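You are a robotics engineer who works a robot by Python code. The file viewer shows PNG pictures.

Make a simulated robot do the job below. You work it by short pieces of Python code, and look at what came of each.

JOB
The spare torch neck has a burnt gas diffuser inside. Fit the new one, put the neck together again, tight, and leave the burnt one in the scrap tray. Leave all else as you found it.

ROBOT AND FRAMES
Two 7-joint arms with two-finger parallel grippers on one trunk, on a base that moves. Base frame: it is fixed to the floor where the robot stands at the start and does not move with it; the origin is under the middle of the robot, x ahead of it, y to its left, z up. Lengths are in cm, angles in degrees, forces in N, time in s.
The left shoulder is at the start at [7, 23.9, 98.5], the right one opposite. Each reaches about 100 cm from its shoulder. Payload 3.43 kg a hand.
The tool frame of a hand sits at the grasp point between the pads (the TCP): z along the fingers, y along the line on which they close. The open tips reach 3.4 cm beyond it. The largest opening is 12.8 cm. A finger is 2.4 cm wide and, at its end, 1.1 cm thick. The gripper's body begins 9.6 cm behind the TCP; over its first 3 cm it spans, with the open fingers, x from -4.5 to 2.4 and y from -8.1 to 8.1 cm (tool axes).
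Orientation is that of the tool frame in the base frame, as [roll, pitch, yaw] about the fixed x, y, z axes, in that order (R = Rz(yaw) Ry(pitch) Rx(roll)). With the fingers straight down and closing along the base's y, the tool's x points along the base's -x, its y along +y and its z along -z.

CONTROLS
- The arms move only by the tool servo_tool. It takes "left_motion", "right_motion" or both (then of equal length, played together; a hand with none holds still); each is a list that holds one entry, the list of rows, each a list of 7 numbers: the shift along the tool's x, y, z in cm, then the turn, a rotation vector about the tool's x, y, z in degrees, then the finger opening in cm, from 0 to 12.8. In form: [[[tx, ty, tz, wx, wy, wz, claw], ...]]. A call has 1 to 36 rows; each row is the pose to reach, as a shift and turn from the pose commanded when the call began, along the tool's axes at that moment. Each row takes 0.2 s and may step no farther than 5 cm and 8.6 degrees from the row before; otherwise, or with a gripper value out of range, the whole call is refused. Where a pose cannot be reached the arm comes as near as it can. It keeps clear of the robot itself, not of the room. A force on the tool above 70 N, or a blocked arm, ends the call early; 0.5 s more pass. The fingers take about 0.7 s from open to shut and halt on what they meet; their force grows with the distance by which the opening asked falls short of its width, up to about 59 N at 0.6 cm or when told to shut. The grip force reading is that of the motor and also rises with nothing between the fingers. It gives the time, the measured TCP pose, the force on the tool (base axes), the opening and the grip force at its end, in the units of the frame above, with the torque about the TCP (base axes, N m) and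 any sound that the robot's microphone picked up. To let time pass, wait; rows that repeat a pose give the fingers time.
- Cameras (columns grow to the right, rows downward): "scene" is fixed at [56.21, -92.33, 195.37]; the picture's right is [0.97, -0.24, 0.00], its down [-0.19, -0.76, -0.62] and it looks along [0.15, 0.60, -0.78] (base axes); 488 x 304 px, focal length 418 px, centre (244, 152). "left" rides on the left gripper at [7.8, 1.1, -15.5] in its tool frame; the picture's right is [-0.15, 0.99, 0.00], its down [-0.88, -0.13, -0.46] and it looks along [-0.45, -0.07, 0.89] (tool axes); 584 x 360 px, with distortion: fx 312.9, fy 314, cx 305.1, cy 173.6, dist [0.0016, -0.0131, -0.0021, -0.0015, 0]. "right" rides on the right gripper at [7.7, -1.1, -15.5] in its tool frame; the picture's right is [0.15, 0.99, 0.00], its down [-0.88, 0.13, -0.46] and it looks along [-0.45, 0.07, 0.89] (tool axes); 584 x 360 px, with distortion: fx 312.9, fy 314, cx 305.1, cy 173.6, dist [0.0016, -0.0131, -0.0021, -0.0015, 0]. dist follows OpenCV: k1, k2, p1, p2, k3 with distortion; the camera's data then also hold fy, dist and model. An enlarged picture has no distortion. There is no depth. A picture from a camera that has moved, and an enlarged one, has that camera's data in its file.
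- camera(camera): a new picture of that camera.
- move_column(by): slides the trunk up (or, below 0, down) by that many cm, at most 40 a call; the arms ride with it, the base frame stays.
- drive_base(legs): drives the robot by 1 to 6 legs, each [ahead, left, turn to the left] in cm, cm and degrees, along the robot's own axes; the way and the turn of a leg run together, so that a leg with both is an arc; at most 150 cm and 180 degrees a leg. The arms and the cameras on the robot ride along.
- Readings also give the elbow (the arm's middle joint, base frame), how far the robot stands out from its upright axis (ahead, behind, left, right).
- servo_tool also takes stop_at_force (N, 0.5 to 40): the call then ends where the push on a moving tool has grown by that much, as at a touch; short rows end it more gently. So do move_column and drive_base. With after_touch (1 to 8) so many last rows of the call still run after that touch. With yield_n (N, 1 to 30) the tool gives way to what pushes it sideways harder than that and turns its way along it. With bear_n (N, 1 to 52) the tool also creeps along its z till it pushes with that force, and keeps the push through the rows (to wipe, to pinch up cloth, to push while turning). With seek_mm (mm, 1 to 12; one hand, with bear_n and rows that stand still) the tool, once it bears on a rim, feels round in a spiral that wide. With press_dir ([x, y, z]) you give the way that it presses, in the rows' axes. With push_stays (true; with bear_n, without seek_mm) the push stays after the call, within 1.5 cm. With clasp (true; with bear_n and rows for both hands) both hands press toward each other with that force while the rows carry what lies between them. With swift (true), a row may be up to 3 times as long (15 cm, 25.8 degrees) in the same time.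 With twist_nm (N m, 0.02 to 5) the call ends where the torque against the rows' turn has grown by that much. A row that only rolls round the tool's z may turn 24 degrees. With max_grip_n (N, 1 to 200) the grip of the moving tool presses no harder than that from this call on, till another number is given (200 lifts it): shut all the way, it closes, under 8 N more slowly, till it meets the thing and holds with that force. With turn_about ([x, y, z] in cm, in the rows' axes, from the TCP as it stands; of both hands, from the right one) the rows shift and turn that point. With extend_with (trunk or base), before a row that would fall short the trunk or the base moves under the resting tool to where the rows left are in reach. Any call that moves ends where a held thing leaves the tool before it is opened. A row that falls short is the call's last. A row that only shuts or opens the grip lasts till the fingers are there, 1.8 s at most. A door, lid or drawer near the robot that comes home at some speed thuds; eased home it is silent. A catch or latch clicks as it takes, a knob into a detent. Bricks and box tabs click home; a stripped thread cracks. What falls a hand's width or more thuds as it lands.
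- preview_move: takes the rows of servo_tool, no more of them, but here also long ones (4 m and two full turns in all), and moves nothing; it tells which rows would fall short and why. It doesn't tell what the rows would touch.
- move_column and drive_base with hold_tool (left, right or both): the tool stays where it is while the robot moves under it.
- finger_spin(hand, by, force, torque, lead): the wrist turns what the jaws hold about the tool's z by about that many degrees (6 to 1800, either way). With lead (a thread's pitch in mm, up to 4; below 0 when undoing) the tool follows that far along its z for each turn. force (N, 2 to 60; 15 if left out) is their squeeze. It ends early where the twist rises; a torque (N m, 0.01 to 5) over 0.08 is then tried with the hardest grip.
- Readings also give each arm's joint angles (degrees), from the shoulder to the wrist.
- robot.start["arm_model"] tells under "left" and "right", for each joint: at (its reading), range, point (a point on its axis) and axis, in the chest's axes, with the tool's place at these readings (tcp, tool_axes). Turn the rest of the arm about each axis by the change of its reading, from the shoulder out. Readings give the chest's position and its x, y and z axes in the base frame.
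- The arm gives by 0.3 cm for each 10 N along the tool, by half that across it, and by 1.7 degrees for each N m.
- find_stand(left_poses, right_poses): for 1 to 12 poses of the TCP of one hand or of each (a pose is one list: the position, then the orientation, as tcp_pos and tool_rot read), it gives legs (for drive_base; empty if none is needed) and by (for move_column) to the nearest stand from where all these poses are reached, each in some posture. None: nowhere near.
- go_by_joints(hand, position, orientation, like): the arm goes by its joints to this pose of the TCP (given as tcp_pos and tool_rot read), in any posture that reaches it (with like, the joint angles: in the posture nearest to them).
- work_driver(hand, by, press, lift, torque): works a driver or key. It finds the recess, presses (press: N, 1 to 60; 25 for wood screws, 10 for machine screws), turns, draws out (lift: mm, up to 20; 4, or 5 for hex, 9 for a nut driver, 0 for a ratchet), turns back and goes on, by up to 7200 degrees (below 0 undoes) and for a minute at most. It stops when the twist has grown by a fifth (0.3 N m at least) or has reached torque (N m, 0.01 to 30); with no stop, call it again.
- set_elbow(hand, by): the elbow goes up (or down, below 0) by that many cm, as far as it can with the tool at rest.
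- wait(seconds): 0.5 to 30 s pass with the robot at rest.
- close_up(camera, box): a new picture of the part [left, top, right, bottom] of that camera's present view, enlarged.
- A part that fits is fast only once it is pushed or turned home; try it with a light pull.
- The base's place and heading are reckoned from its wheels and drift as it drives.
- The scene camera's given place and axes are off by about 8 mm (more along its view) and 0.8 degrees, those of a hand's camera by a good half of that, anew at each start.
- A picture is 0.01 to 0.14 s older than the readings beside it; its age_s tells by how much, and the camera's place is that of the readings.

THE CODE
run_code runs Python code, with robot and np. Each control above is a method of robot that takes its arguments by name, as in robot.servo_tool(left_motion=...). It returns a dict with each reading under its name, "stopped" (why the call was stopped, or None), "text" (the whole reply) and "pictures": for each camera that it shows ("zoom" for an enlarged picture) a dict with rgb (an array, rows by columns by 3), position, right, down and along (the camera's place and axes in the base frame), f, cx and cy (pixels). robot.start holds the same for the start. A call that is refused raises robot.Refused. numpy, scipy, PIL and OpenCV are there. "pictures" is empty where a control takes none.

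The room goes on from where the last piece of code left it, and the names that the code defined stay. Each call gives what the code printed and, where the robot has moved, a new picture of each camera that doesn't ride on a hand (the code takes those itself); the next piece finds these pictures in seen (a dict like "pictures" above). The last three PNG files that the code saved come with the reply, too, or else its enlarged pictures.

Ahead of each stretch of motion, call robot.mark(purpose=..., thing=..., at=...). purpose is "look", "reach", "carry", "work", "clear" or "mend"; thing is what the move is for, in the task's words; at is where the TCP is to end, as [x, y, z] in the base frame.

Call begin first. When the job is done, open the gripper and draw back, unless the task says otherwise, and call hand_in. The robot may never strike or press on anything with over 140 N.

Request:
begin()

```text
The code runs in /workdir/runs/start0.
clock: 0.0
left_tcp_pos: [66.0, 11.16, 120.59]
left_tool_rot: [-180.0, 0.0, -180.0]
left_ft_force: [0.8, 1.0, 0.7]
left_wrist_torque: [0.02, -0.01, 0.0]
left_opening: 12.8
left_finger_force: 0.1
left_joint angles: [135.6, 1.8, -122.9, 31.1, -41.5, 114.9, -153.3]
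left_elbow: [38.4, 22.42, 127.86]
right_tcp_pos: [42.37, -30.36, 114.96]
right_tool_rot: [179.9, -0.1, -179.9]
right_ft_force: [0.1, 0.3, -0.2]
right_wrist_torque: [0.02, 0.0, 0.03]
right_opening: 12.8
right_finger_force: 0.0
right_joint angles: [-6.3, 143.8, 34.5, 101.7, 146.7, -94.1, 34.6]
right_elbow: [13.73, -47.84, 133.61]
trunk travel left (down, up): [-46.5, 47.5]
robot x, y, heading: [0.13, 0.07, -0.1]
stands out: [71.6, 29.9, 31.3, 56.7]
chest position: [0.21, -0.11, 98.43]
chest axes: [[1.0, 0.0, -0.0034], [0.0, 1.0, 0.001], [0.0034, -0.001, 1.0]]
at 0 s; pictures: scene
```

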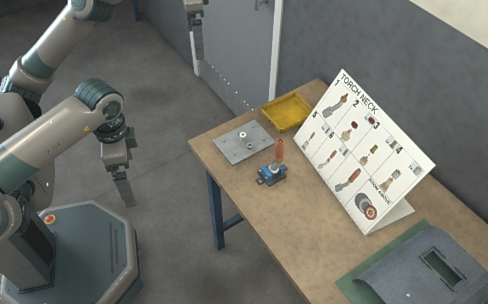

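```python
from PIL import Image
import cv2, json
print(robot.start.keys())
print(robot.start['text'])
print(robot.start['arm_model'])
def save(p,name,scale=1):
    im=Image.fromarray(p['rgb'])
    if scale!=1: im=im.resize((int(im.width*scale),int(im.height*scale)),Image.LANCZOS)
    im.save(name)
r=robot.close_up(camera='scene',box=[290,60,440,240])
print(r['text']); save(r['pictures']['zoom'],'card.png')
print({k:v for k,v in r['pictures']['zoom'].items() if k!='rgb'}, r['pictures']['zoom']['rgb'].shape)
r=robot.close_up(camera='scene',box=[205,85,325,195])
save(r['pictures']['zoom'],'work.png')
r=robot.camera(camera='left'); save(r['pictures']['left'],'left.png',2)
```

```text
dict_keys(['stopped', 'text', 'clock', 'left_tcp_pos', 'left_tool_rot', 'left_ft_force', 'left_wrist_torque', 'left_opening', 'left_finger_force', 'left_joint angles', 'left_elbow', 'right_tcp_pos', 'right_tool_rot', 'right_ft_force', 'right_wrist_torque', 'right_opening', 'right_finger_force', 'right_joint angles', 'right_elbow', 'trunk travel left (down, up)', 'robot x, y, heading', 'stands out', 'chest position', 'chest axes', 'pictures', 'arm_model'])
clock: 0.0
left_tcp_pos: [66.0, 11.16, 120.59]
left_tool_rot: [-180.0, 0.0, -180.0]
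left_ft_force: [0.8, 1.0, 0.7]
left_wrist_torque: [0.02, -0.01, 0.0]
left_opening: 12.8
left_finger_force: 0.1
left_joint angles: [135.6, 1.8, -122.9, 31.1, -41.5, 114.9, -153.3]
left_elbow: [38.4, 22.42, 127.86]
right_tcp_pos: [42.37, -30.36, 114.96]
right_tool_rot: [179.9, -0.1, -179.9]
right_ft_force: [0.1, 0.3, -0.2]
right_wrist_torque: [0.02, 0.0, 0.03]
right_opening: 12.8
right_finger_force: 0.0
right_joint angles: [-6.3, 143.8, 34.5, 101.7, 146.7, -94.1, 34.6]
right_elbow: [13.73, -47.84, 133.61]
trunk travel left (down, up): [-46.5, 47.5]
robot x, y, heading: [0.13, 0.07, -0.1]
stands out: [71.6, 29.9, 31.3, 56.7]
chest position: [0.21, -0.11, 98.43]
chest axes: [[1.0, 0.0, -0.0034], [0.0, 1.0, 0.001], [0.0034, -0.001, 1.0]]
{'left': {'at': [135.61, 1.79, -122.9, 31.09, -41.55, 114.93, -153.31], 'range': [[-66.0, 170.0], [-23.0, 147.0], [-147.0, 147.0], [2.0, 144.0], [-164.0, 164.0], [-115.0, 115.0], [-172.0, 172.0]], 'point': [[6.67, 16.43, 0.04], [6.67, 24.05, 0.03], [15.62, 24.46, 9.24], [37.85, 22.67, 29.56], [46.58, 20.7, 36.38], [65.06, 11.4, 46.18], [65.1, 11.39, 40.68]], 'axis': [[0.0, -1.0, 0.001], [-0.7169, 0.0007, 0.6972], [-0.6968, -0.0319, -0.7165], [0.5901, 0.5423, -0.5981], [-0.8072, 0.4063, -0.4281], [0.4488, 0.8936, 0.0017], [-0.0073, 0.0017, 1.0]], 'slides': [False, False, False, False, False, False, False], 'tcp': [65.23, 11.36, 22.58], 'tool_axes': [[-1.0, -0.0003, -0.0073], [-0.0003, 1.0, -0.0017], [0.0073, -0.0017, -1.0]]}, 'right': {'at': [-6.34, 143.79, 34.47, 101.71, 146.74, -94.12, 34.61], 'range': [[-66.0, 170.0], [-23.0, 147.0], [-147.0, 147.0], [2.0, 144.0], [-164.0, 164.0], [-115.0, 115.0], [-172.0, 172.0]], 'point': [[6.67, -16.23, 0.08], [6.67, -23.84, 0.08], [7.78, -31.42, 10.4], [13.16, -47.62, 35.27], [22.83, -43.09, 38.82], [41.61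, -30.11, 40.55], [41.63, -30.12, 35.05]], 'axis': [[0.0, -1.0, 0.001], [-0.9943, 0.0001, 0.107], [0.0863, -0.5899, 0.8029], [-0.5106, 0.6658, 0.5441], [0.8201, 0.5671, 0.0757], [0.5686, -0.8226, 0.0034], [0.005, -0.0007, -1.0]], 'slides': [False, False, False, False, False, False, False], 'tcp': [41.73, -30.13, 16.95], 'tool_axes': [[-1.0, -0.0008, -0.005], [-0.0008, 1.0, -0.0007], [0.005, -0.0007, -1.0]]}}
1.69 times; it has an f, cx and cy of its own
{'position': array([ 56.21, -92.33, 195.37]), 'right': array([ 0.97  , -0.2433,  0.    ]), 'down': array([-0.1904, -0.759 , -0.6226]), 'along': array([ 0.1515,  0.6039, -0.7826]), 'f': 705.3, 'cx': 75.9, 'cy': 155.4, 'age_s': 0.031} (304, 488, 3)
at 0 s; pictures: card.png, work.png, left.png
```

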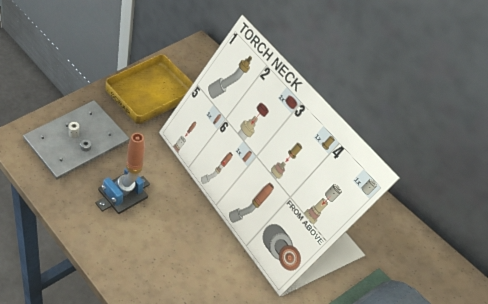

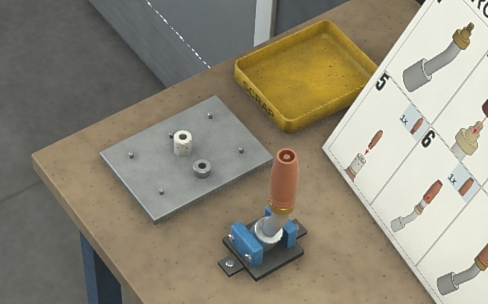

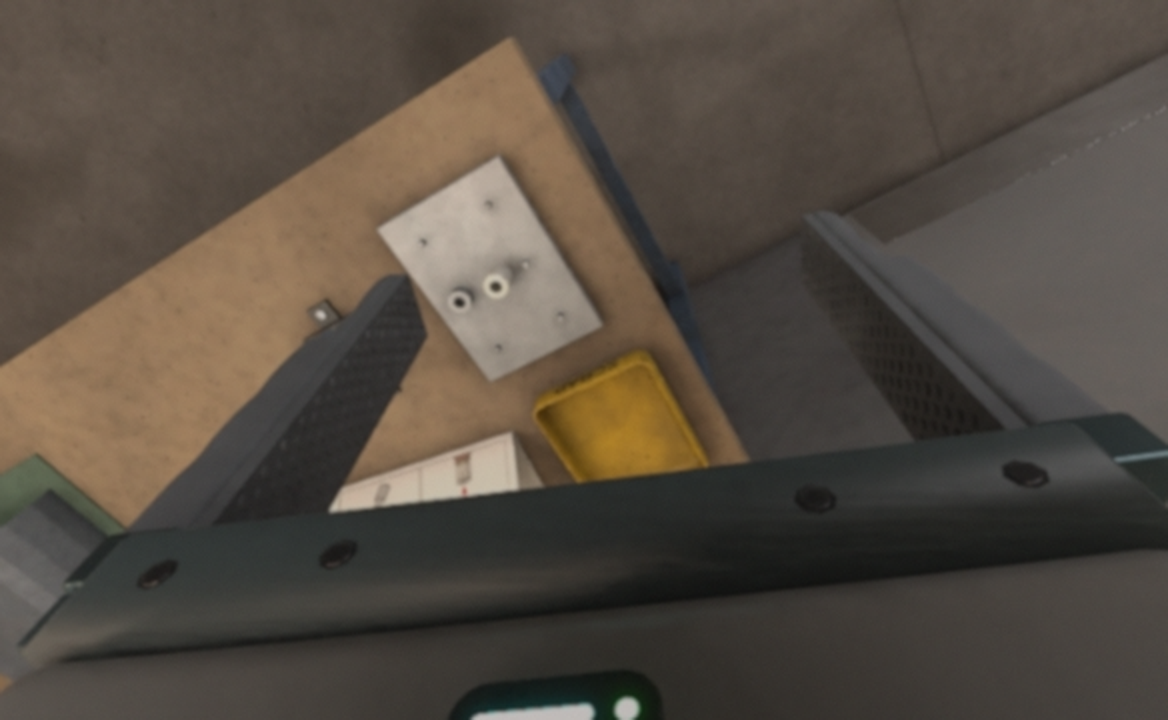

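```python
def zoom(cam,box,name,scale=2):
    r=robot.close_up(camera=cam,box=box)
    p=r['pictures']['zoom']; save(p,name,scale); return p
z1=zoom('scene',[310,68,400,124],'c1.png',2.5)
z2=zoom('scene',[345,115,435,171+10],'c2.png',2.5)
z3=zoom('scene',[288,112,378,168+10],'c3.png',2.5)
```

```text
at 0 s; pictures: c1.png, c2.png, c3.png
```

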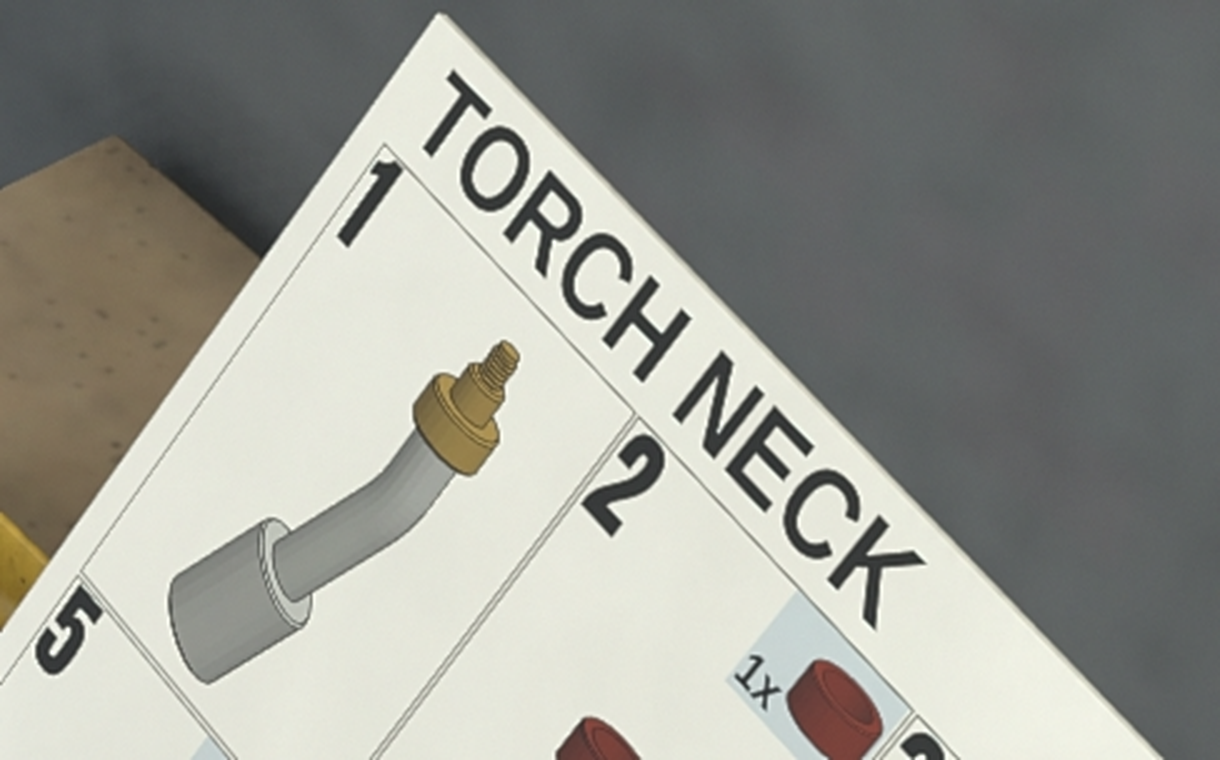

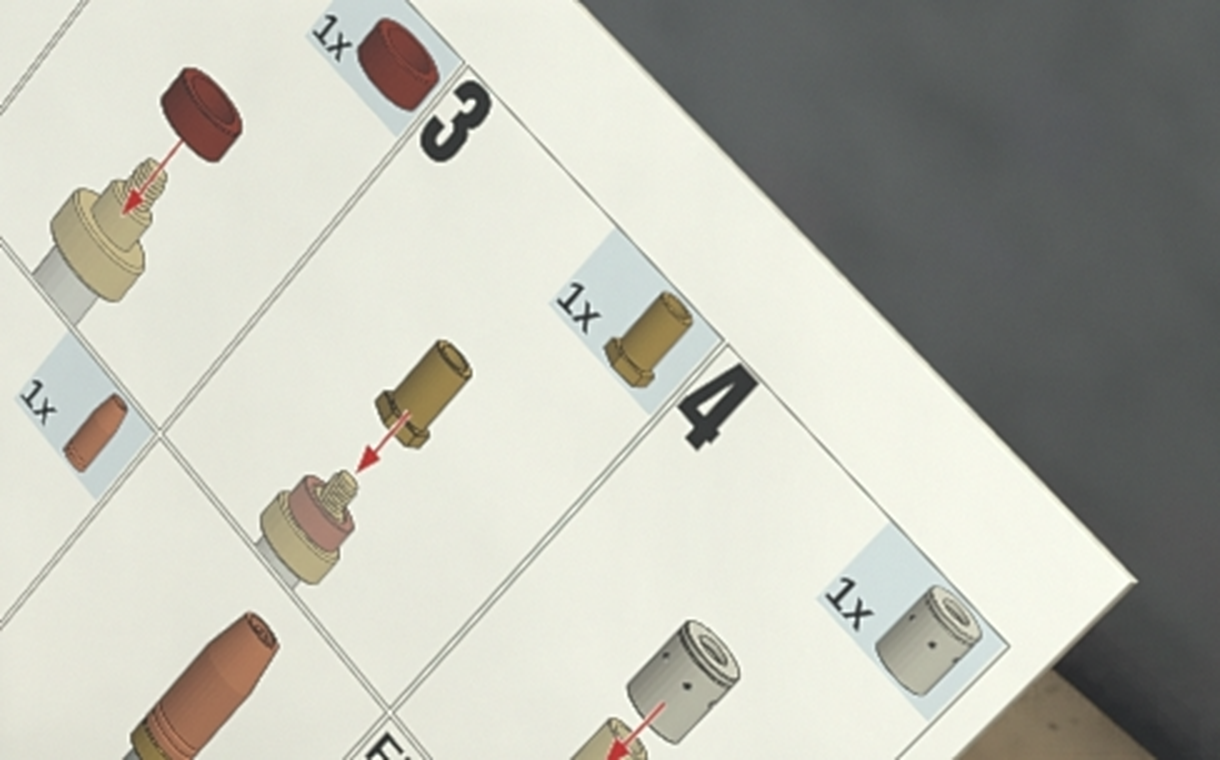

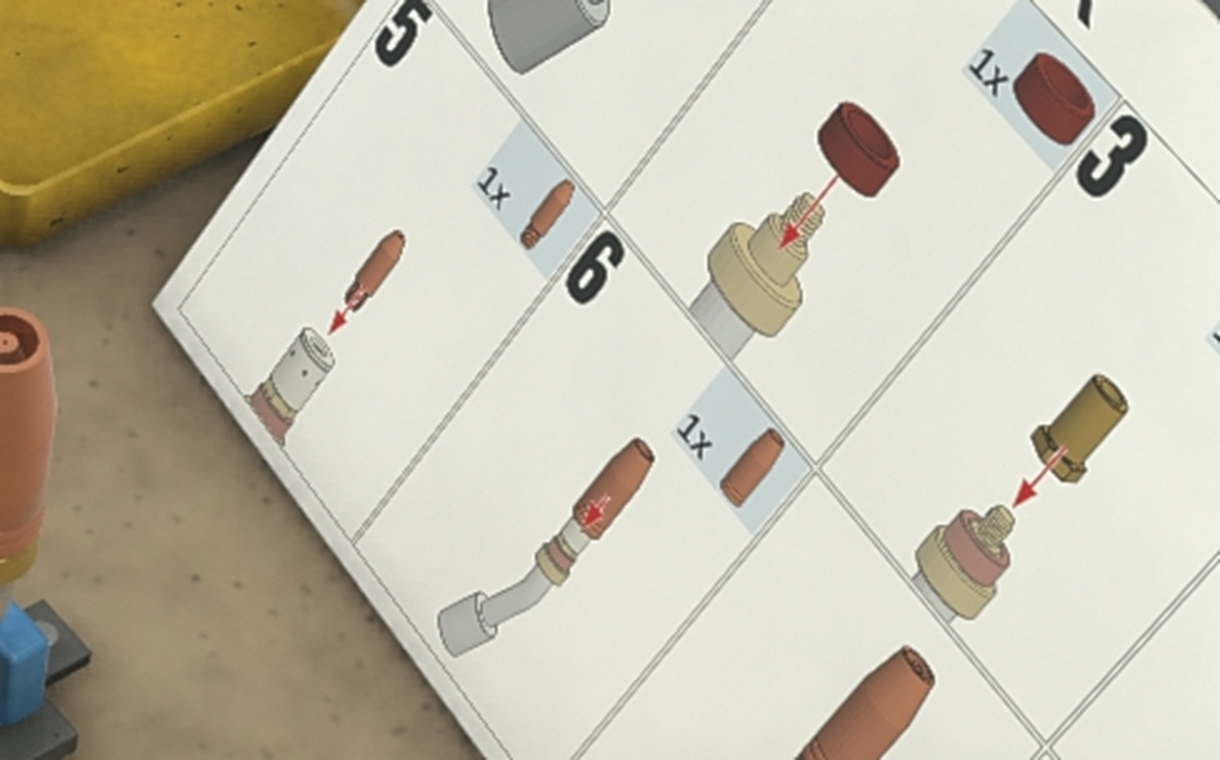

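```python
z4=zoom('scene',[325,160,425,236],'c4.png',2.5)
z5=zoom('scene',[232,135,312,190],'c5.png',2.5)
z6=zoom('scene',[208,116,288,170],'c6.png',2.5)
```

```text
at 0 s; pictures: c4.png, c5.png, c6.png
```

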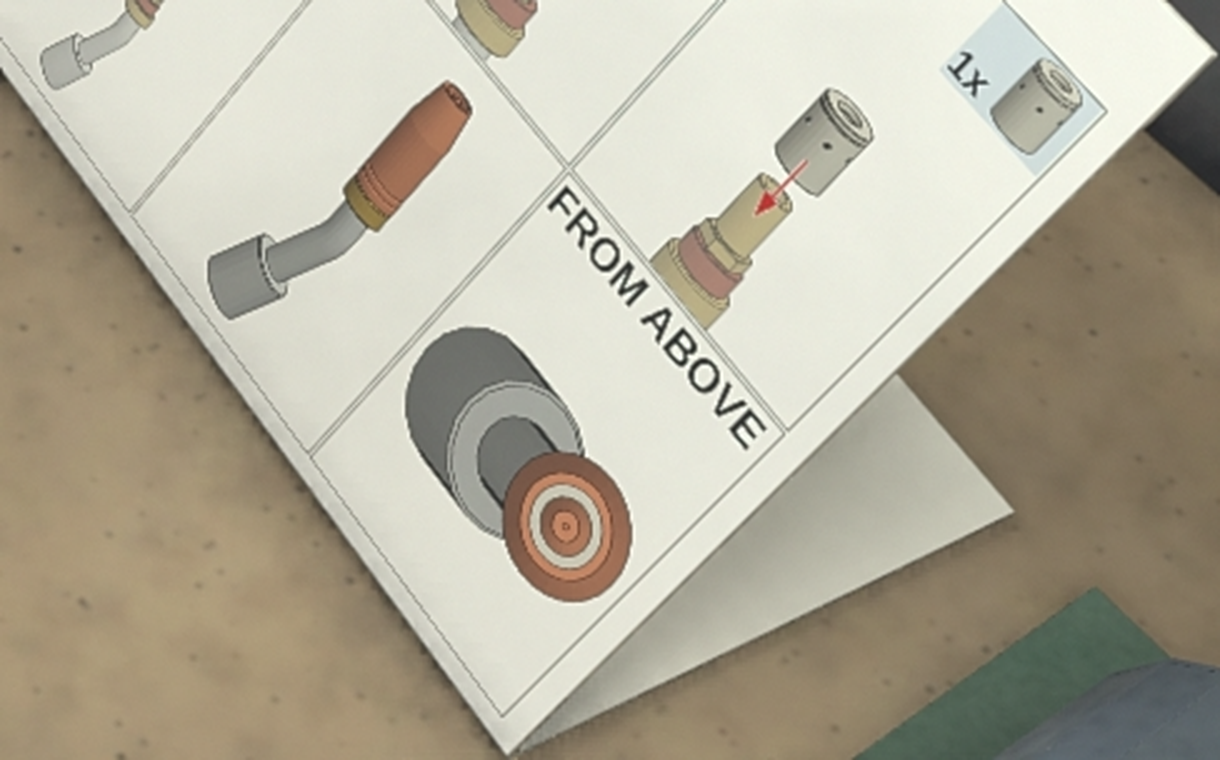

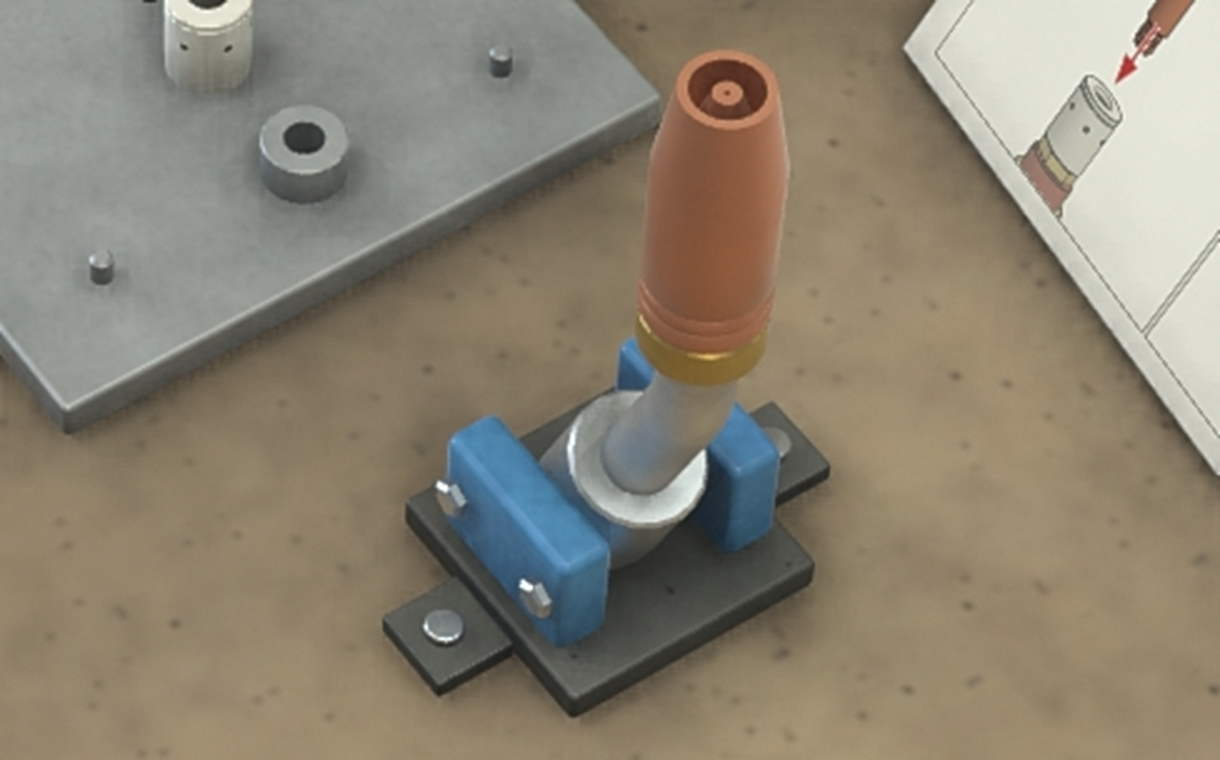

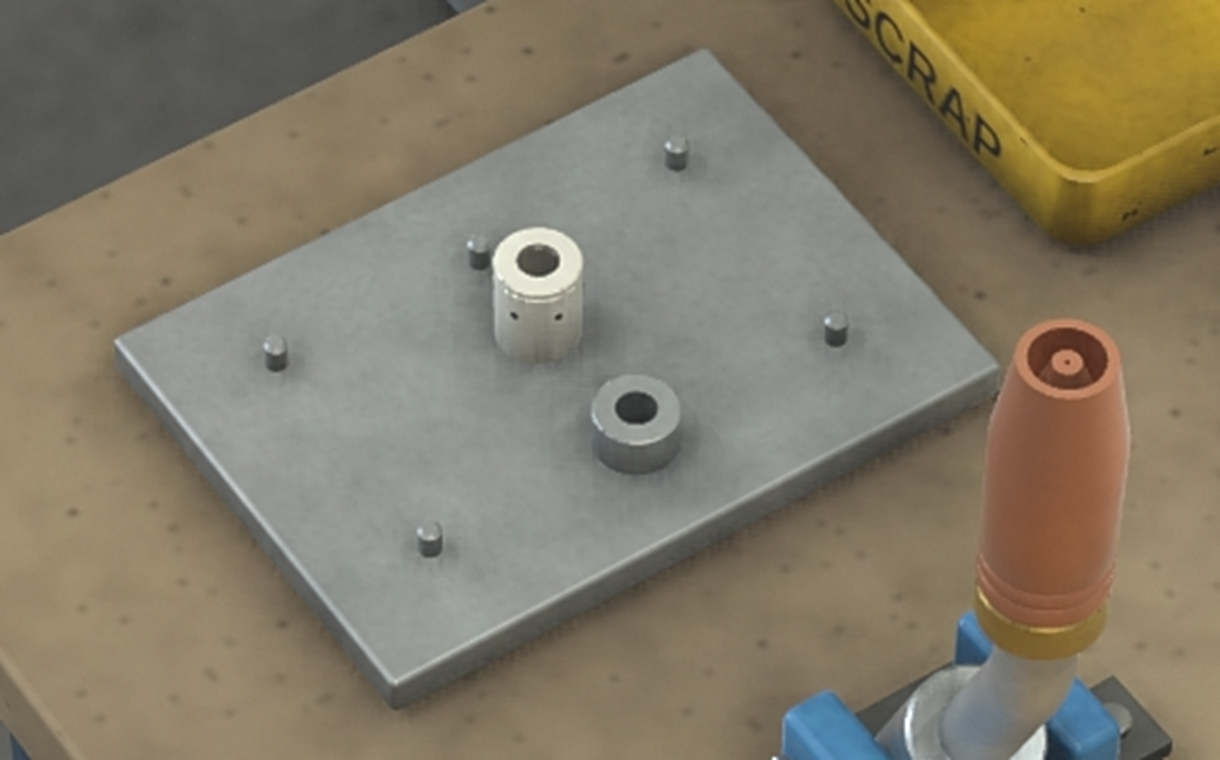

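```python
r=robot.camera(camera='right'); pr0=r['pictures']['right']; save(pr0,'right.png',2)
r=robot.camera(camera='left'); pl0=r['pictures']['left']
print({k:v for k,v in pl0.items() if k!='rgb'})
zl=zoom('left',[180,70,320,200],'zl.png',2)
print({k:v for k,v in zl.items() if k!='rgb'})
print({k:v for k,v in z6.items() if k!='rgb'})
```

```text
{'position': array([ 58.25,  12.34, 135.96]), 'right': array([ 1.469e-01,  9.892e-01, -8.000e-04]), 'down': array([ 0.8807, -0.1304,  0.4554]), 'along': array([ 0.4503, -0.0676, -0.8903]), 'f': 312.9, 'cx': 305.1, 'cy': 173.6, 'fy': 314.0, 'dist': array([ 0.0016, -0.0131, -0.0021, -0.0015,  0.    ]), 'model': 'radial', 'age_s': 0.031}
{'position': array([ 58.25,  12.34, 135.96]), 'right': array([ 1.469e-01,  9.892e-01, -8.000e-04]), 'down': array([ 0.8807, -0.1304,  0.4554]), 'along': array([ 0.4503, -0.0676, -0.8903]), 'f': 869.3, 'cx': 444.8, 'cy': 286.0, 'age_s': 0.031}
{'position': array([ 56.21, -92.33, 195.37]), 'right': array([ 0.97  , -0.2433,  0.    ]), 'down': array([-0.1904, -0.759 , -0.6226]), 'along': array([ 0.1515,  0.6039, -0.7826]), 'f': 2351.0, 'cx': 221.5, 'cy': 202.7, 'age_s': 0.031}
at 0 s; pictures: right.png, zl.png
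```

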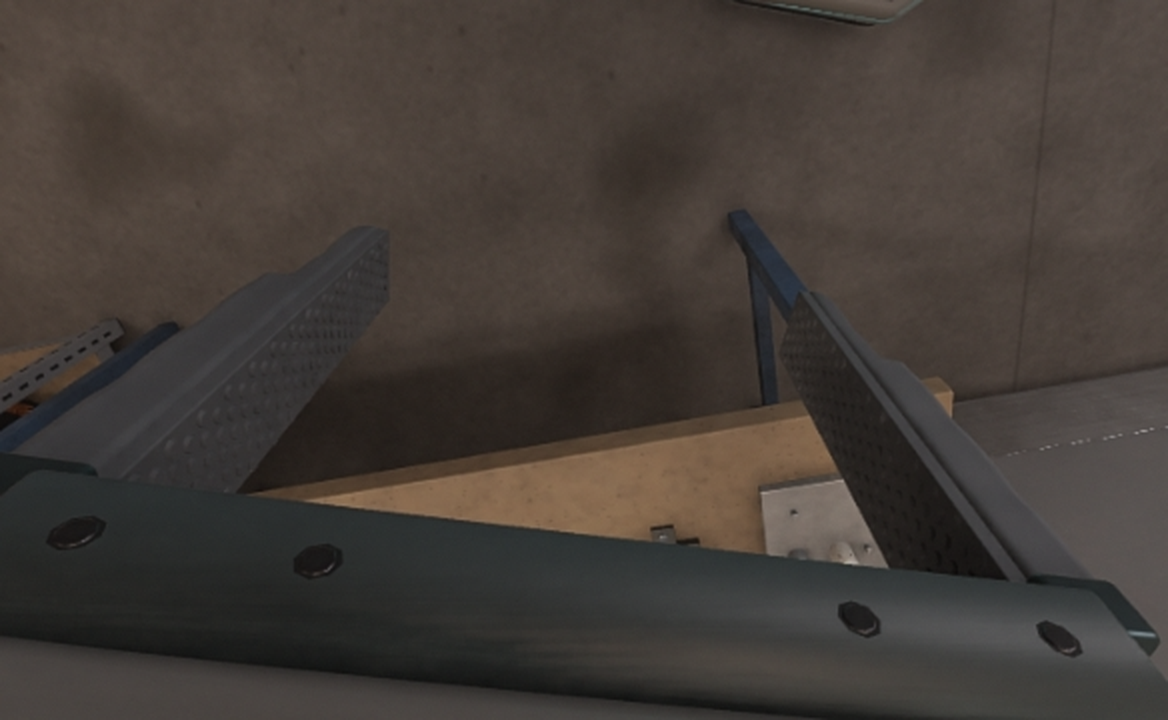

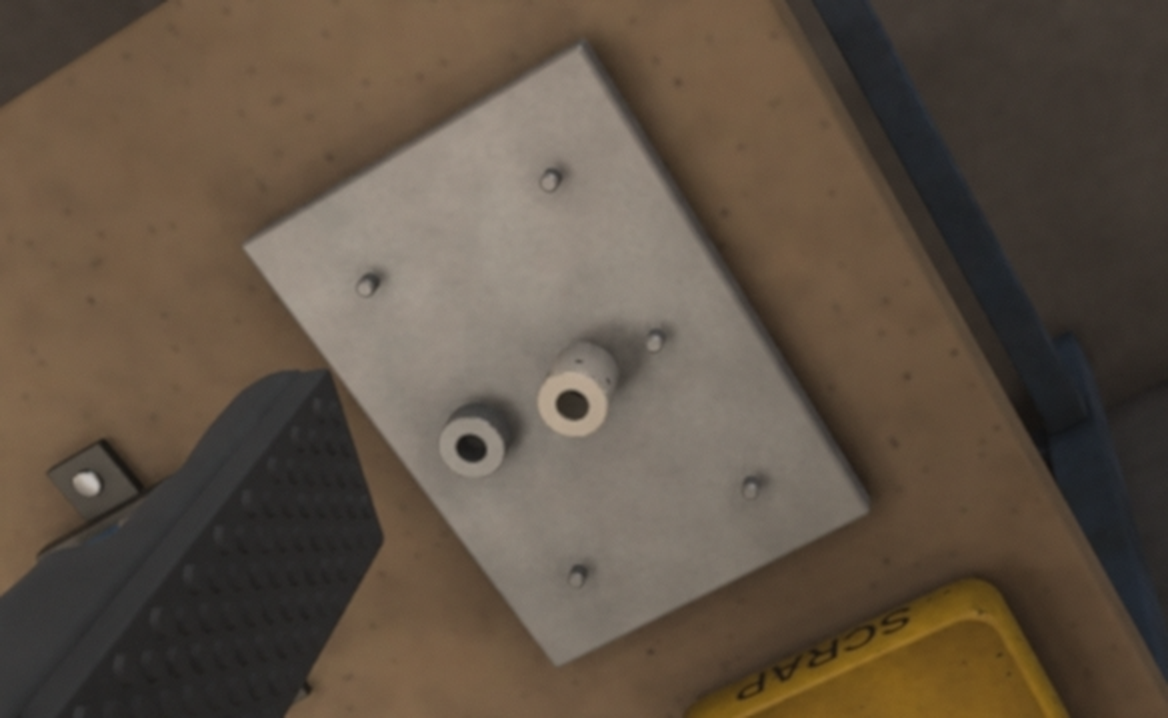

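```python
np.set_printoptions(precision=2,suppress=True,linewidth=150)
def ray(p,u,v,s=1):
    u=(u+0.5)/s-0.5; v=(v+0.5)/s-0.5
    if 'dist' in p and p['dist'] is not None:
        K=np.array([[p['f'],0,p['cx']],[0,p['fy'],p['cy']],[0,0,1]])
        x,y=cv2.undistortPoints(np.array([[[u,v]]],float),K,np.array(p['dist'],float))[0,0]
    else:
        x=(u-p['cx'])/p['f']; y=(v-p['cy'])/p['f']
    d=x*np.array(p['right'])+y*np.array(p['down'])+np.array(p['along'])
    return np.array(p['position'],float),d/np.linalg.norm(d)
def tri(rays):
    A=np.zeros((3,3));b=np.zeros(3)
    for o,d in rays:
        M=np.eye(3)-np.outer(d,d);A+=M;b+=M@o
    X=np.linalg.solve(A,b)
    return X,[round(float(np.linalg.norm(np.cross(X-o,d))),2) for o,d in rays]
def onz(r,z):
    o,d=r; return o+d*(z-o[2])/d[2]
def proj(p,X,s=1):
    v=np.array(X)-np.array(p['position']); z=v@np.array(p['along'])
    x=v@np.array(p['right'])/z;y=v@np.array(p['down'])/z
    if 'dist' in p and p['dist'] is not None:
        k1,k2,p1,p2,k3=p['dist'];r2=x*x+y*y;c=1+k1*r2+k2*r2*r2
        x,y=x*c+2*p1*x*y+p2*(r2+2*x*x),y*c+p1*(r2+2*y*y)+2*p2*x*y
        u,vv=p['f']*x+p['cx'],p['fy']*y+p['cy']
    else: u,vv=p['f']*x+p['cx'],p['f']*y+p['cy']
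    return np.array([(u+0.5)*s-0.5,(vv+0.5)*s-0.5])
pts={'diff':((538,260),(572,404)),'sock':((636,408),(472,447)),'A':((275,345),(550,181)),'B':((429,530),(367,286)),'C':((479,244),(654,342)),'D':((677,146),(751,488)),'E':((835,320),(577,577)),
'k1':((116,342),(583,42)),'k2':((394,686),(243,246)),'k3':((704,49),(868,510)),'k4':((1000,370),(558,665))}
P={}
for k,(a,b) in pts.items():
    X,e=tri([ray(z6,*a,2.5),ray(zl,*b,2)]);P[k]=X;print(k,X,e)
X,e=tri([ray(z5,443,625,2.5),ray(zl,87,482,2)]);print('bolt',X,e)
for z in (88,90,92,94,96): print(z,onz(ray(z5,727,90,2.5),z))
print(onz(ray(z5,443,625,2.5),X[2]),onz(ray(z5,778,441,2.5),X[2]))
```

```text
diff [77.78 -0.34 85.5 ] [1.2, 1.2]
sock [79.29 -4.29 83.98] [1.18, 1.18]
A [71.17  0.19 83.77] [1.16, 1.16]
B [73.59 -6.31 83.58] [1.14, 1.14]
C [76.84  2.23 83.51] [1.23, 1.23]
D [82.56  4.36 83.15] [1.3, 1.3]
E [84.95 -2.2  83.11] [1.25, 1.25]
k1 [67.44  1.94 83.06] [1.17, 1.17]
k2 [ 71.88 -10.07  82.83] [1.06, 1.06]
k3 [84.3   8.08 82.39] [1.31, 1.31]
k4 [88.82 -3.98 82.05] [1.23, 1.23]
bolt [ 79.18 -18.13  82.27] [1.09, 1.09]
88 [89.94 -8.06 88.  ]
90 [89.31 -9.63 90.  ]
92 [ 88.68 -11.2   92.  ]
94 [ 88.05 -12.77  94.  ]
96 [ 87.43 -14.34  96.  ]
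[ 80.28 -17.79  82.27] [ 89.64 -14.54  82.27]
at 0 s; pictures: none, as the robot has not moved
```

```python
ps=robot.camera(camera='scene')['pictures']['scene']; save(ps,'scene.png',3)
zr=zoom('right',[300,170,490,290],'zr.png',2)
zb=zoom('scene',[20,170,270,304],'zb.png',2.5)
```

```text
at 0 s; pictures: scene.png, zr.png, zb.png
```

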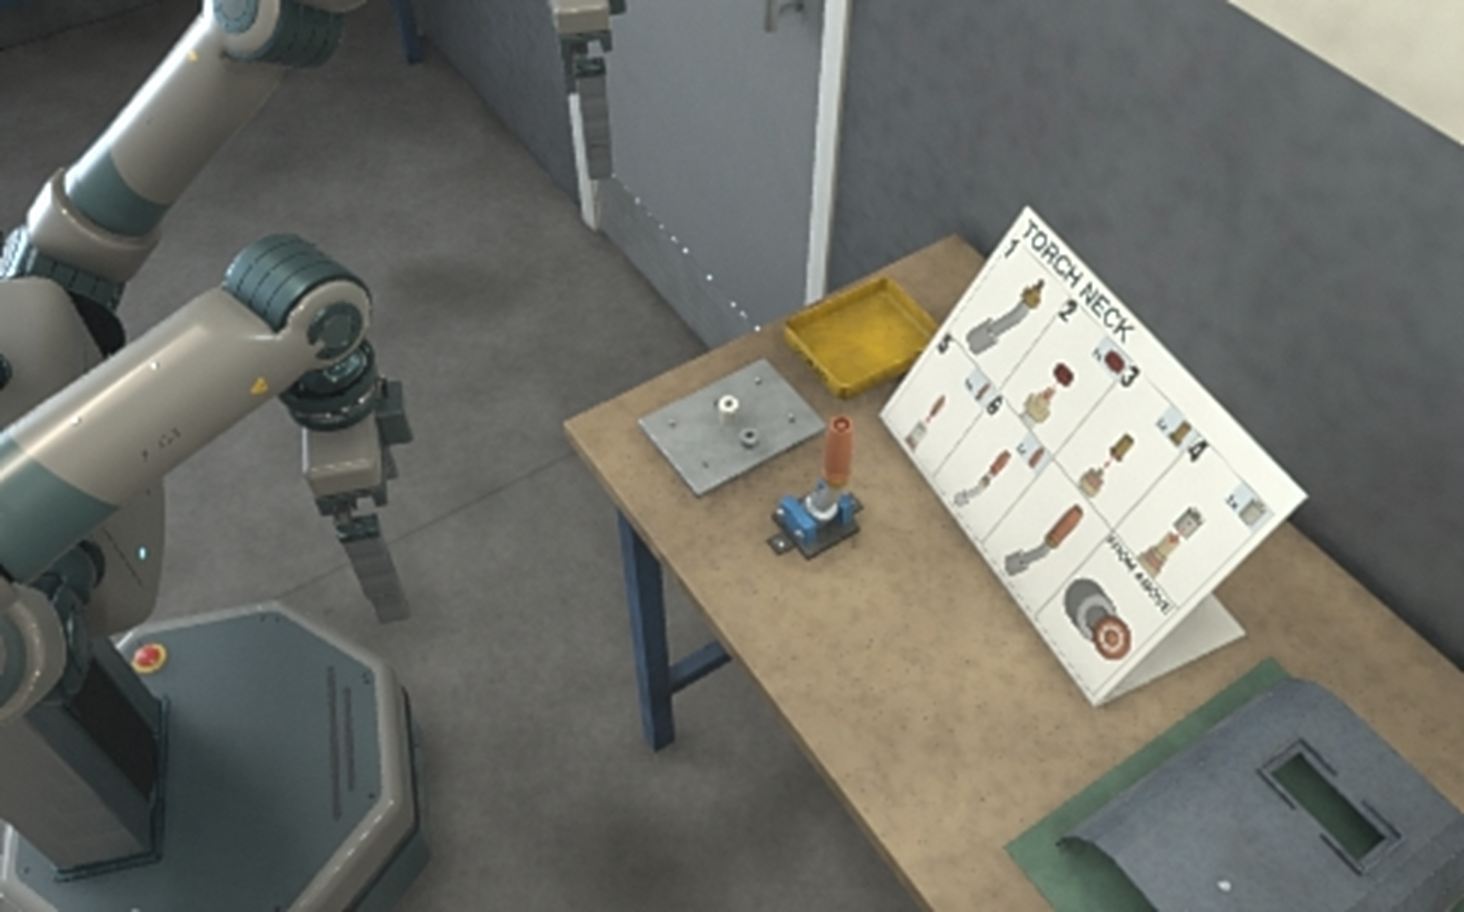

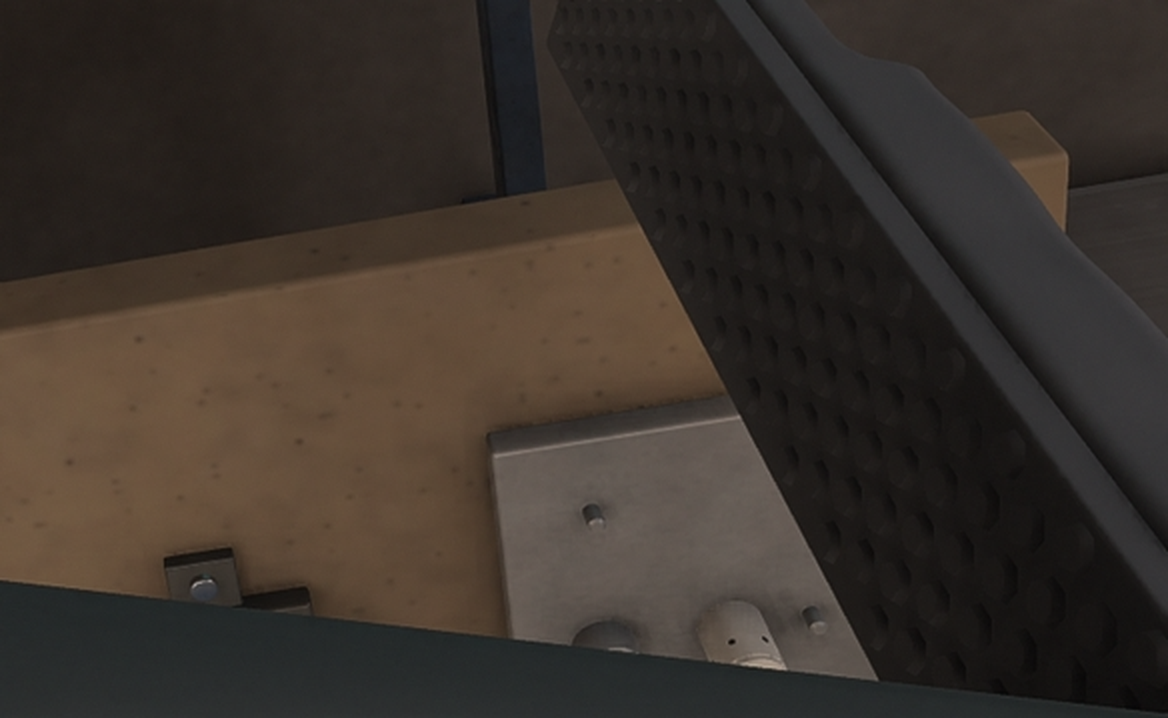

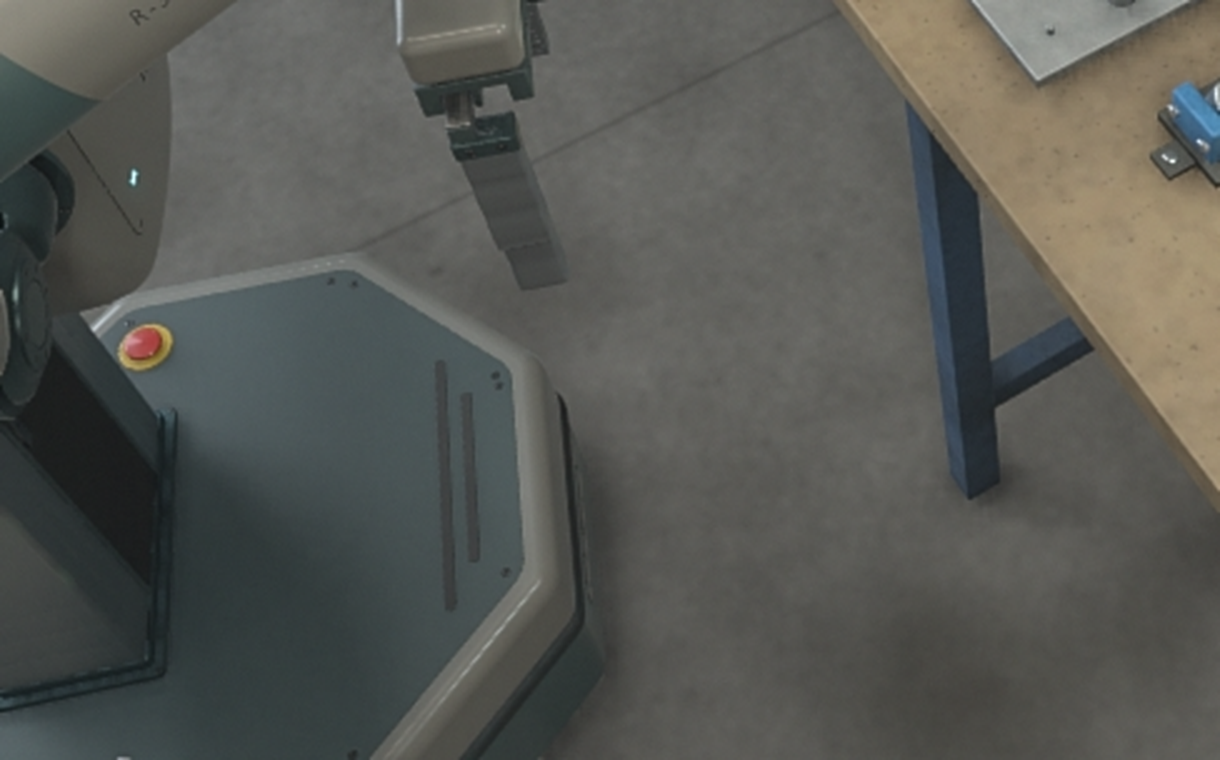

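```python
from scipy.optimize import least_squares
from scipy.spatial.transform import Rotation as Rot
def camR(p): 
    R=np.array([p['right'],p['down'],p['along']],float).T
    U,_,Vt=np.linalg.svd(R); return U@Vt
def corr(p,e):
    q=dict(p);R=camR(p)
    q['position']=np.array(p['position'])+R@e[:3]
    R2=R@Rot.from_rotvec(np.radians(e[3:])).as_matrix()
    q['right'],q['down'],q['along']=R2.T
    return q
obs=[]  # (name, cam, pic, scale, uv)
for k,(a,b) in pts.items():
    obs.append((k,'scene',z6,2.5,a));obs.append((k,'left',zl,2,b))
obs+=[('bolt','scene',z5,2.5,(443,625)),('bolt','left',zl,2,(87,482)),('bolt','right',zr,2,(204,592)),('B','right',zr,2,(595,522)),('C','right',zr,2,(817,627)),('k2','right',zr,2,(493,456)),
('tc','right',zr,2,(1066,154)),('tc','left',pl0,2,(512,39)),('tc','scene',ps,3,(566,424))]
names=sorted({o[0] for o in obs})
cams=['scene','left','right']
def res(x):
    E={c:x[6*i:6*i+6] for i,c in enumerate(cams)}
    X={n:x[18+3*i:21+3*i] for i,n in enumerate(names)}
    r=[]
    for n,c,p,s,uv in obs:
        r+=list((proj(corr(p,E[c]),X[n],s)-uv)/2.0)
    for c in cams:
        k=1 if c=='scene' else 0.55
        r+=list(E[c][:3]/(0.6*k))+list(E[c][3:]/(0.55*k))
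    for g in (['A','B','C','D','E'],['k1','k2','k3','k4']):
        zz=np.array([X[n][2] for n in g]); r+=list((zz-zz.mean())/0.03)
    return np.array(r)
x0=np.concatenate([np.zeros(18)]+[P.get(n,np.array([70,0,82.])) for n in names])
sol=least_squares(res,x0)
print(sol.cost,sol.x[:18].reshape(3,6))
E0={c:sol.x[6*i:6*i+6] for i,c in enumerate(cams)}
X0={n:sol.x[18+3*i:21+3*i] for i,n in enumerate(names)}
for n in names: print(n,X0[n])
zt=X0['tc'][2]
psc=corr(ps,E0['scene'])
for n,uv,z in [('edge',(930,910),zt),('cardL',(880,415),zt),('cardR',(1096,705),zt),('leg',(658,750),0),('back',(957,235),zt),('tray1',(785,322),zt+2.5),('tray2',(885,277),zt+2.5),('tray3',(842,384),zt+2.5),('basef1',(400,680),25),('basef2',(415,820),25),('basef3',(428,860),0)]:
    print(n,onz(ray(psc,*uv,3),z))
z5c=corr(z5,E0['scene'])
b1=onz(ray(z5c,443,625,2.5),X0['bolt'][2]);b2=onz(ray(z5c,778,441,2.5),X0['bolt'][2]);print(b1,b2,(b1+b2)/2)
for z in (94,96,98,100): print(z,onz(ray(z5c,727,90,2.5),z))
for z in (100,105,110,115): print(z,onz(ray(psc,1028,207,3),z),onz(ray(psc,1306,495,3),z))
```

```text
10.78786352030629 [[ 0.01  0.32  0.14 -0.31 -0.5  -0.57]
 [-0.08  0.41 -0.28 -0.52 -0.17  0.13]
 [ 0.19 -0.32  0.22  0.34  0.13 -0.12]]
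A [70.85 -0.38 83.33]
B [73.26 -6.95 83.32]
C [76.48  1.68 83.33]
D [82.09  3.75 83.32]
E [84.5  -2.79 83.32]
bolt [ 78.88 -18.78  82.39]
diff [77.39 -0.92 85.42]
k1 [67.1   1.37 82.5 ]
k2 [ 71.59 -10.71  82.53]
k3 [83.8   7.5  82.52]
k4 [88.29 -4.59 82.5 ]
sock [78.91 -4.89 83.98]
tc [58.69  4.22 81.21]
edge [ 82.05 -59.9   81.21]
cardL [95.21 -3.17 81.21]
cardR [104.81 -44.42  81.21]
leg [64.85 -0.93  0.  ]
back [114.79  24.66  81.21]
tray1 [87.45 11.94 83.71]
tray2 [101.9   16.71  83.71]
tray3 [91.42  0.5  83.71]
basef1 [27.91  7.55 25.  ]
basef2 [ 28.42 -15.17  25.  ]
basef3 [ 25.82 -10.89   0.  ]
[ 78.89 -18.78  82.39] [ 88.13 -15.45  82.39] [ 83.51 -17.11  82.39]
94 [ 86.55 -13.65  94.  ]
96 [ 85.95 -15.21  96.  ]
98 [ 85.35 -16.77  98.  ]
100 [ 84.75 -18.33 100.  ]
100 [114.63   7.94 100.  ] [124.87 -36.61 100.  ]
105 [111.55   2.66 105.  ] [121.25 -39.55 105.  ]
110 [108.48  -2.63 110.  ] [117.64 -42.49 110.  ]
115 [105.4   -7.91 115.  ] [114.03 -45.43 115.  ]
at 0 s; pictures: none, as the robot has not moved
```

```python
AM=robot.start['arm_model']
def fk(h,q):
    m=AM[h];R=np.eye(3);t=np.zeros(3);pts_=[]
    for i in range(7):
        a=np.array(m['axis'][i]);a=a/np.linalg.norm(a);p=np.array(m['point'][i])
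        pts_.append(R@p+t)
        Ri=Rot.from_rotvec(a*np.radians(q[i]-m['at'][i])).as_matrix()
        t=R@(p-Ri@p)+t;R=R@Ri
    return R@np.array(m['tcp'])+t,R@np.array(m['tool_axes']).T,pts_
def Rrpy(o): return Rot.from_euler('xyz',o,degrees=True).as_matrix()
def ik(h,pos,R,q0,w=0.02):
    lo,hi=np.array(AM[h]['range']).T
    def f(q):
        p,Rq,_=fk(h,q)
        return np.concatenate([(p-pos)*3,np.degrees(Rot.from_matrix(R.T@Rq).as_rotvec()),w*(q-q0)])
    s=least_squares(f,np.clip(q0,lo+.1,hi-.1),bounds=(lo,hi))
    return s.x,np.linalg.norm(s.fun[:6])
neck=np.array([84.35,-19.45,101.4])
for z in (90,92,94): print(z,proj(z5c,[84.35,-19.45,z],2.5))
def tostand(X,st,col):
    R=Rrpy([0,0,st[2]]); return R.T@(np.array(X)-[st[0],st[1],98.43+col])
for st,col in [((30,-29,20),15),((30,-29,20),25),((28,-14,0),20),((33,-28,20),20)]:
    print('stand',st,col,'neck',tostand(neck,st,col))
    for h,L in (('left',[neck+[0,0,12],neck+[0,0,-4],[73.3,-7,89],[77.4,-.9,87],[96,8,88]]),('right',[neck+[0,0,8],neck+[0,0,-1]])):
        q=np.array(AM[h]['at'])
        for X in L:
            q,e=ik(h,tostand(X,st,col),Rrpy([180,0,180]),q)
            print(' ',h,np.round(q),round(e,2),fk(h,q)[2][3])
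```

```text
90 [694.05 412.44]
92 [699.72 359.26]
94 [705.54 304.76]
stand (30, -29, 20) 15 neck [ 54.34  -9.61 -12.03]
  left [ 136.   -3. -121.   80.  -36.   75. -118.] 0.05 [37.27 18.89 29.74]
  left [ 127.   -6. -128.   91.  -44.   57. -111.] 0.02 [41.57 16.99 24.07]
  left [ 130.    4. -143.  119.  -60.   35. -102.] 0.04 [41.03 25.43 25.79]
  left [ 125.   10. -146.  111.  -60.   39. -112.] 0.01 [42.95 29.85 22.31]
  left [ 108.    9. -137.   62.  -50.   64. -144.] 0.07 [47.94 28.39 11.16]
  right [-66. 147.  88. 107. 112. -89.  74.] 6.89 [ 41.11 -44.42  15.44]
  right [-66. 147.  75. 112. 108. -76.  75.] 6.95 [ 41.35 -44.51  14.75]
stand (30, -29, 20) 25 neck [ 54.34  -9.61 -22.03]
  left [ 130.   -4. -124.   88.  -42.   64. -113.] 0.07 [40.28 18.4  26.2 ]
  left [ 119.   -9. -133.   92.  -51.   48. -107.] 0.02 [44.36 14.96 18.54]
  left [ 118.    2. -147.  116.  -78.   30.  -88.] 0.07 [45.72 23.43 17.95]
  left [ 113.    9. -147.  107.  -75.   35. -102.] 0.02 [46.9  29.12 14.24]
  left [  97.    9. -133.   59.  -58.   60. -142.] 0.09 [49.26 28.5   3.48]
  right [-66. 147.  73. 113. 107. -74.  75.] 7.21 [ 41.37 -44.53  14.67]
  right [-66. 147.  60. 117. 101. -58.  76.] 11.9 [ 41.51 -44.79  13.96]
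stand (28, -14, 0) 20 neck [ 56.35  -5.45 -17.03]
  left [ 133.    1. -123.   86.  -42.   70. -118.] 0.06 [39.4  22.29 27.81]
  left [ 122.   -2. -131.   93.  -51.   53. -111.] 0.02 [43.87 19.91 21.13]
  left [ 126.    3. -146.  124.  -75.   29.  -88.] 0.08 [42.91 24.33 23.1 ]
  left [ 121.   14. -147.  120.  -79.   36.  -96.] 0.01 [44.14 32.8  19.15]
  left [ 109.   24. -138.   84.  -63.   55. -137.] 0.06 [45.22 39.44 11.11]
  right [-66. 147.  80. 109. 109. -75.  74.] 15.19 [ 41.27 -44.46  15.03]
  right [-66. 147.  67. 114. 104. -61.  75.] 17.64 [ 41.45 -44.63  14.35]
stand (33, -28, 20) 20 neck [ 51.18  -9.53 -17.03]
  left [ 136.   -3. -122.   91.  -38.   66. -112.] 0.06 [37.3  19.18 29.76]
  left [ 126.   -8. -131.   97.  -47.   48. -106.] 0.02 [41.75 15.47 23.3 ]
  left [ 127.   -0. -147.  123.  -72.   27.  -88.] 0.07 [42.5  22.26 23.68]
  left [ 121.    9. -147.  115.  -73.   34.  -99.] 0.02 [44.65 29.26 19.43]
  left [ 106.   12. -135.   71.  -57.   58. -137.] 0.07 [48.1  30.61  9.33]
  right [-66. 147.  82. 114. 110. -83.  79.] 4.71 [ 41.23 -44.44  15.15]
  right [-66. 147.  69. 119. 104. -69.  80.] 7.07 [ 41.44 -44.61  14.42]
at 0 s; pictures: none, as the robot has not moved
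```

```python
def ikm(h,pos,R,q0):
    lo,hi=np.array(AM[h]['range']).T
    def f(q):
        p,Rq,_=fk(h,q)
        m=np.maximum(0,15-(q-lo))+np.maximum(0,15-(hi-q))
        return np.concatenate([(p-pos)*5,2*np.degrees(Rot.from_matrix(R.T@Rq).as_rotvec()),0.01*(q-q0),0.1*m])
    s=least_squares(f,np.clip(q0,lo+.1,hi-.1),bounds=(lo,hi))
    return s.x,np.linalg.norm(s.fun[:6])
for nx,ny in [(50,-10),(50,-18),(45,-18),(50,-25),(45,-25)]:
  for dz in (0,-12,-22):
    s=''
    for h in ('left','right'):
        q,e=ikm(h,np.array([nx,ny,dz]),Rrpy([180,0,180]),np.array(AM[h]['at']))
        s+=f' {h} {np.round(q)} {e:.1f}'
    print(nx,ny,dz,s)
print(robot.find_stand(left_poses=[[84.3,-19.4,98,180,0,200],[73.3,-7,89,180,0,200],[95,8,88,180,0,200]],right_poses=[[84.3,-19.4,101,180,0,200]]))
```

```text
50 -10 0  left [ 140.   -3. -120.   88.  -34.   71. -114.] 0.0 right [-61. 147.  90. 110. 118. -93.  78.] 8.7
50 -10 -12  left [ 133.   -5. -125.   96.  -43.   58. -107.] 0.0 right [-66. 147.  78. 117. 109. -80.  81.] 6.6
50 -10 -22  left [ 125.   -8. -129.   99.  -51.   49. -101.] 0.0 right [-66. 147.  63. 122. 100. -63.  82.] 14.7
50 -18 0  left [ 130.  -10. -107.   75.  -45.   81. -105.] 0.0 right [-52. 141.  76. 110. 122. -90.  68.] 0.0
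50 -18 -12  left [ 120.   -9. -109.   84.  -56.   72.  -97.] 0.0 right [-54. 142.  62. 119. 113. -74.  71.] 0.0
50 -18 -22  left [ 108.   -9. -109.   87.  -69.   70.  -91.] 0.0 right [-59. 146.  51. 122. 103. -61.  75.] 0.1
45 -18 0  left [ 136.   -9. -108.   84.  -40.   76. -101.] 0.0 right [-49. 139.  77. 119. 124. -89.  74.] 0.0
45 -18 -12  left [ 123.   -9. -108.   92.  -56.   69.  -90.] 0.0 right [-53. 140.  64. 128. 112. -74.  78.] 0.0
45 -18 -22  left [ 109.  -10. -107.   95.  -72.   69.  -82.] 0.0 right [-58. 144.  52. 131. 100. -61.  83.] 0.1
50 -25 0  left [ 122.  -19.  -95.   60.  -56.   92. -102.] 0.0 right [-43. 135.  64. 111. 123. -88.  58.] 0.0
50 -25 -12  left [109. -17. -96.  70. -68.  85. -94.] 0.0 right [-50. 134.  56. 120. 112. -75.  63.] 0.0
50 -25 -22  left [ 97. -17. -97.  73. -81.  84. -91.] 0.0 right [-55. 138.  44. 122. 103. -61.  66.] 0.0
45 -25 0  left [125. -17. -95.  70. -53.  88. -95.] 0.0 right [-34. 134.  57. 119. 127. -84.  60.] 0.0
45 -25 -12  left [112. -17. -96.  79. -67.  83. -86.] 0.0 right [-43. 133.  50. 128. 114. -71.  66.] 0.0
45 -25 -22  left [ 98. -17. -96.  82. -81.  83. -82.] 0.0 right [-53. 135.  44. 131.  99. -61.  73.] 0.0
{'stopped': None, 'text': 'legs: [[30.0, -15.0, 0.0]]\nby: 0.0', 'legs': [[30.0, -15.0, 0.0]], 'by': 0.0, 'pictures': {}}
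at 0 s; pictures: scene
```

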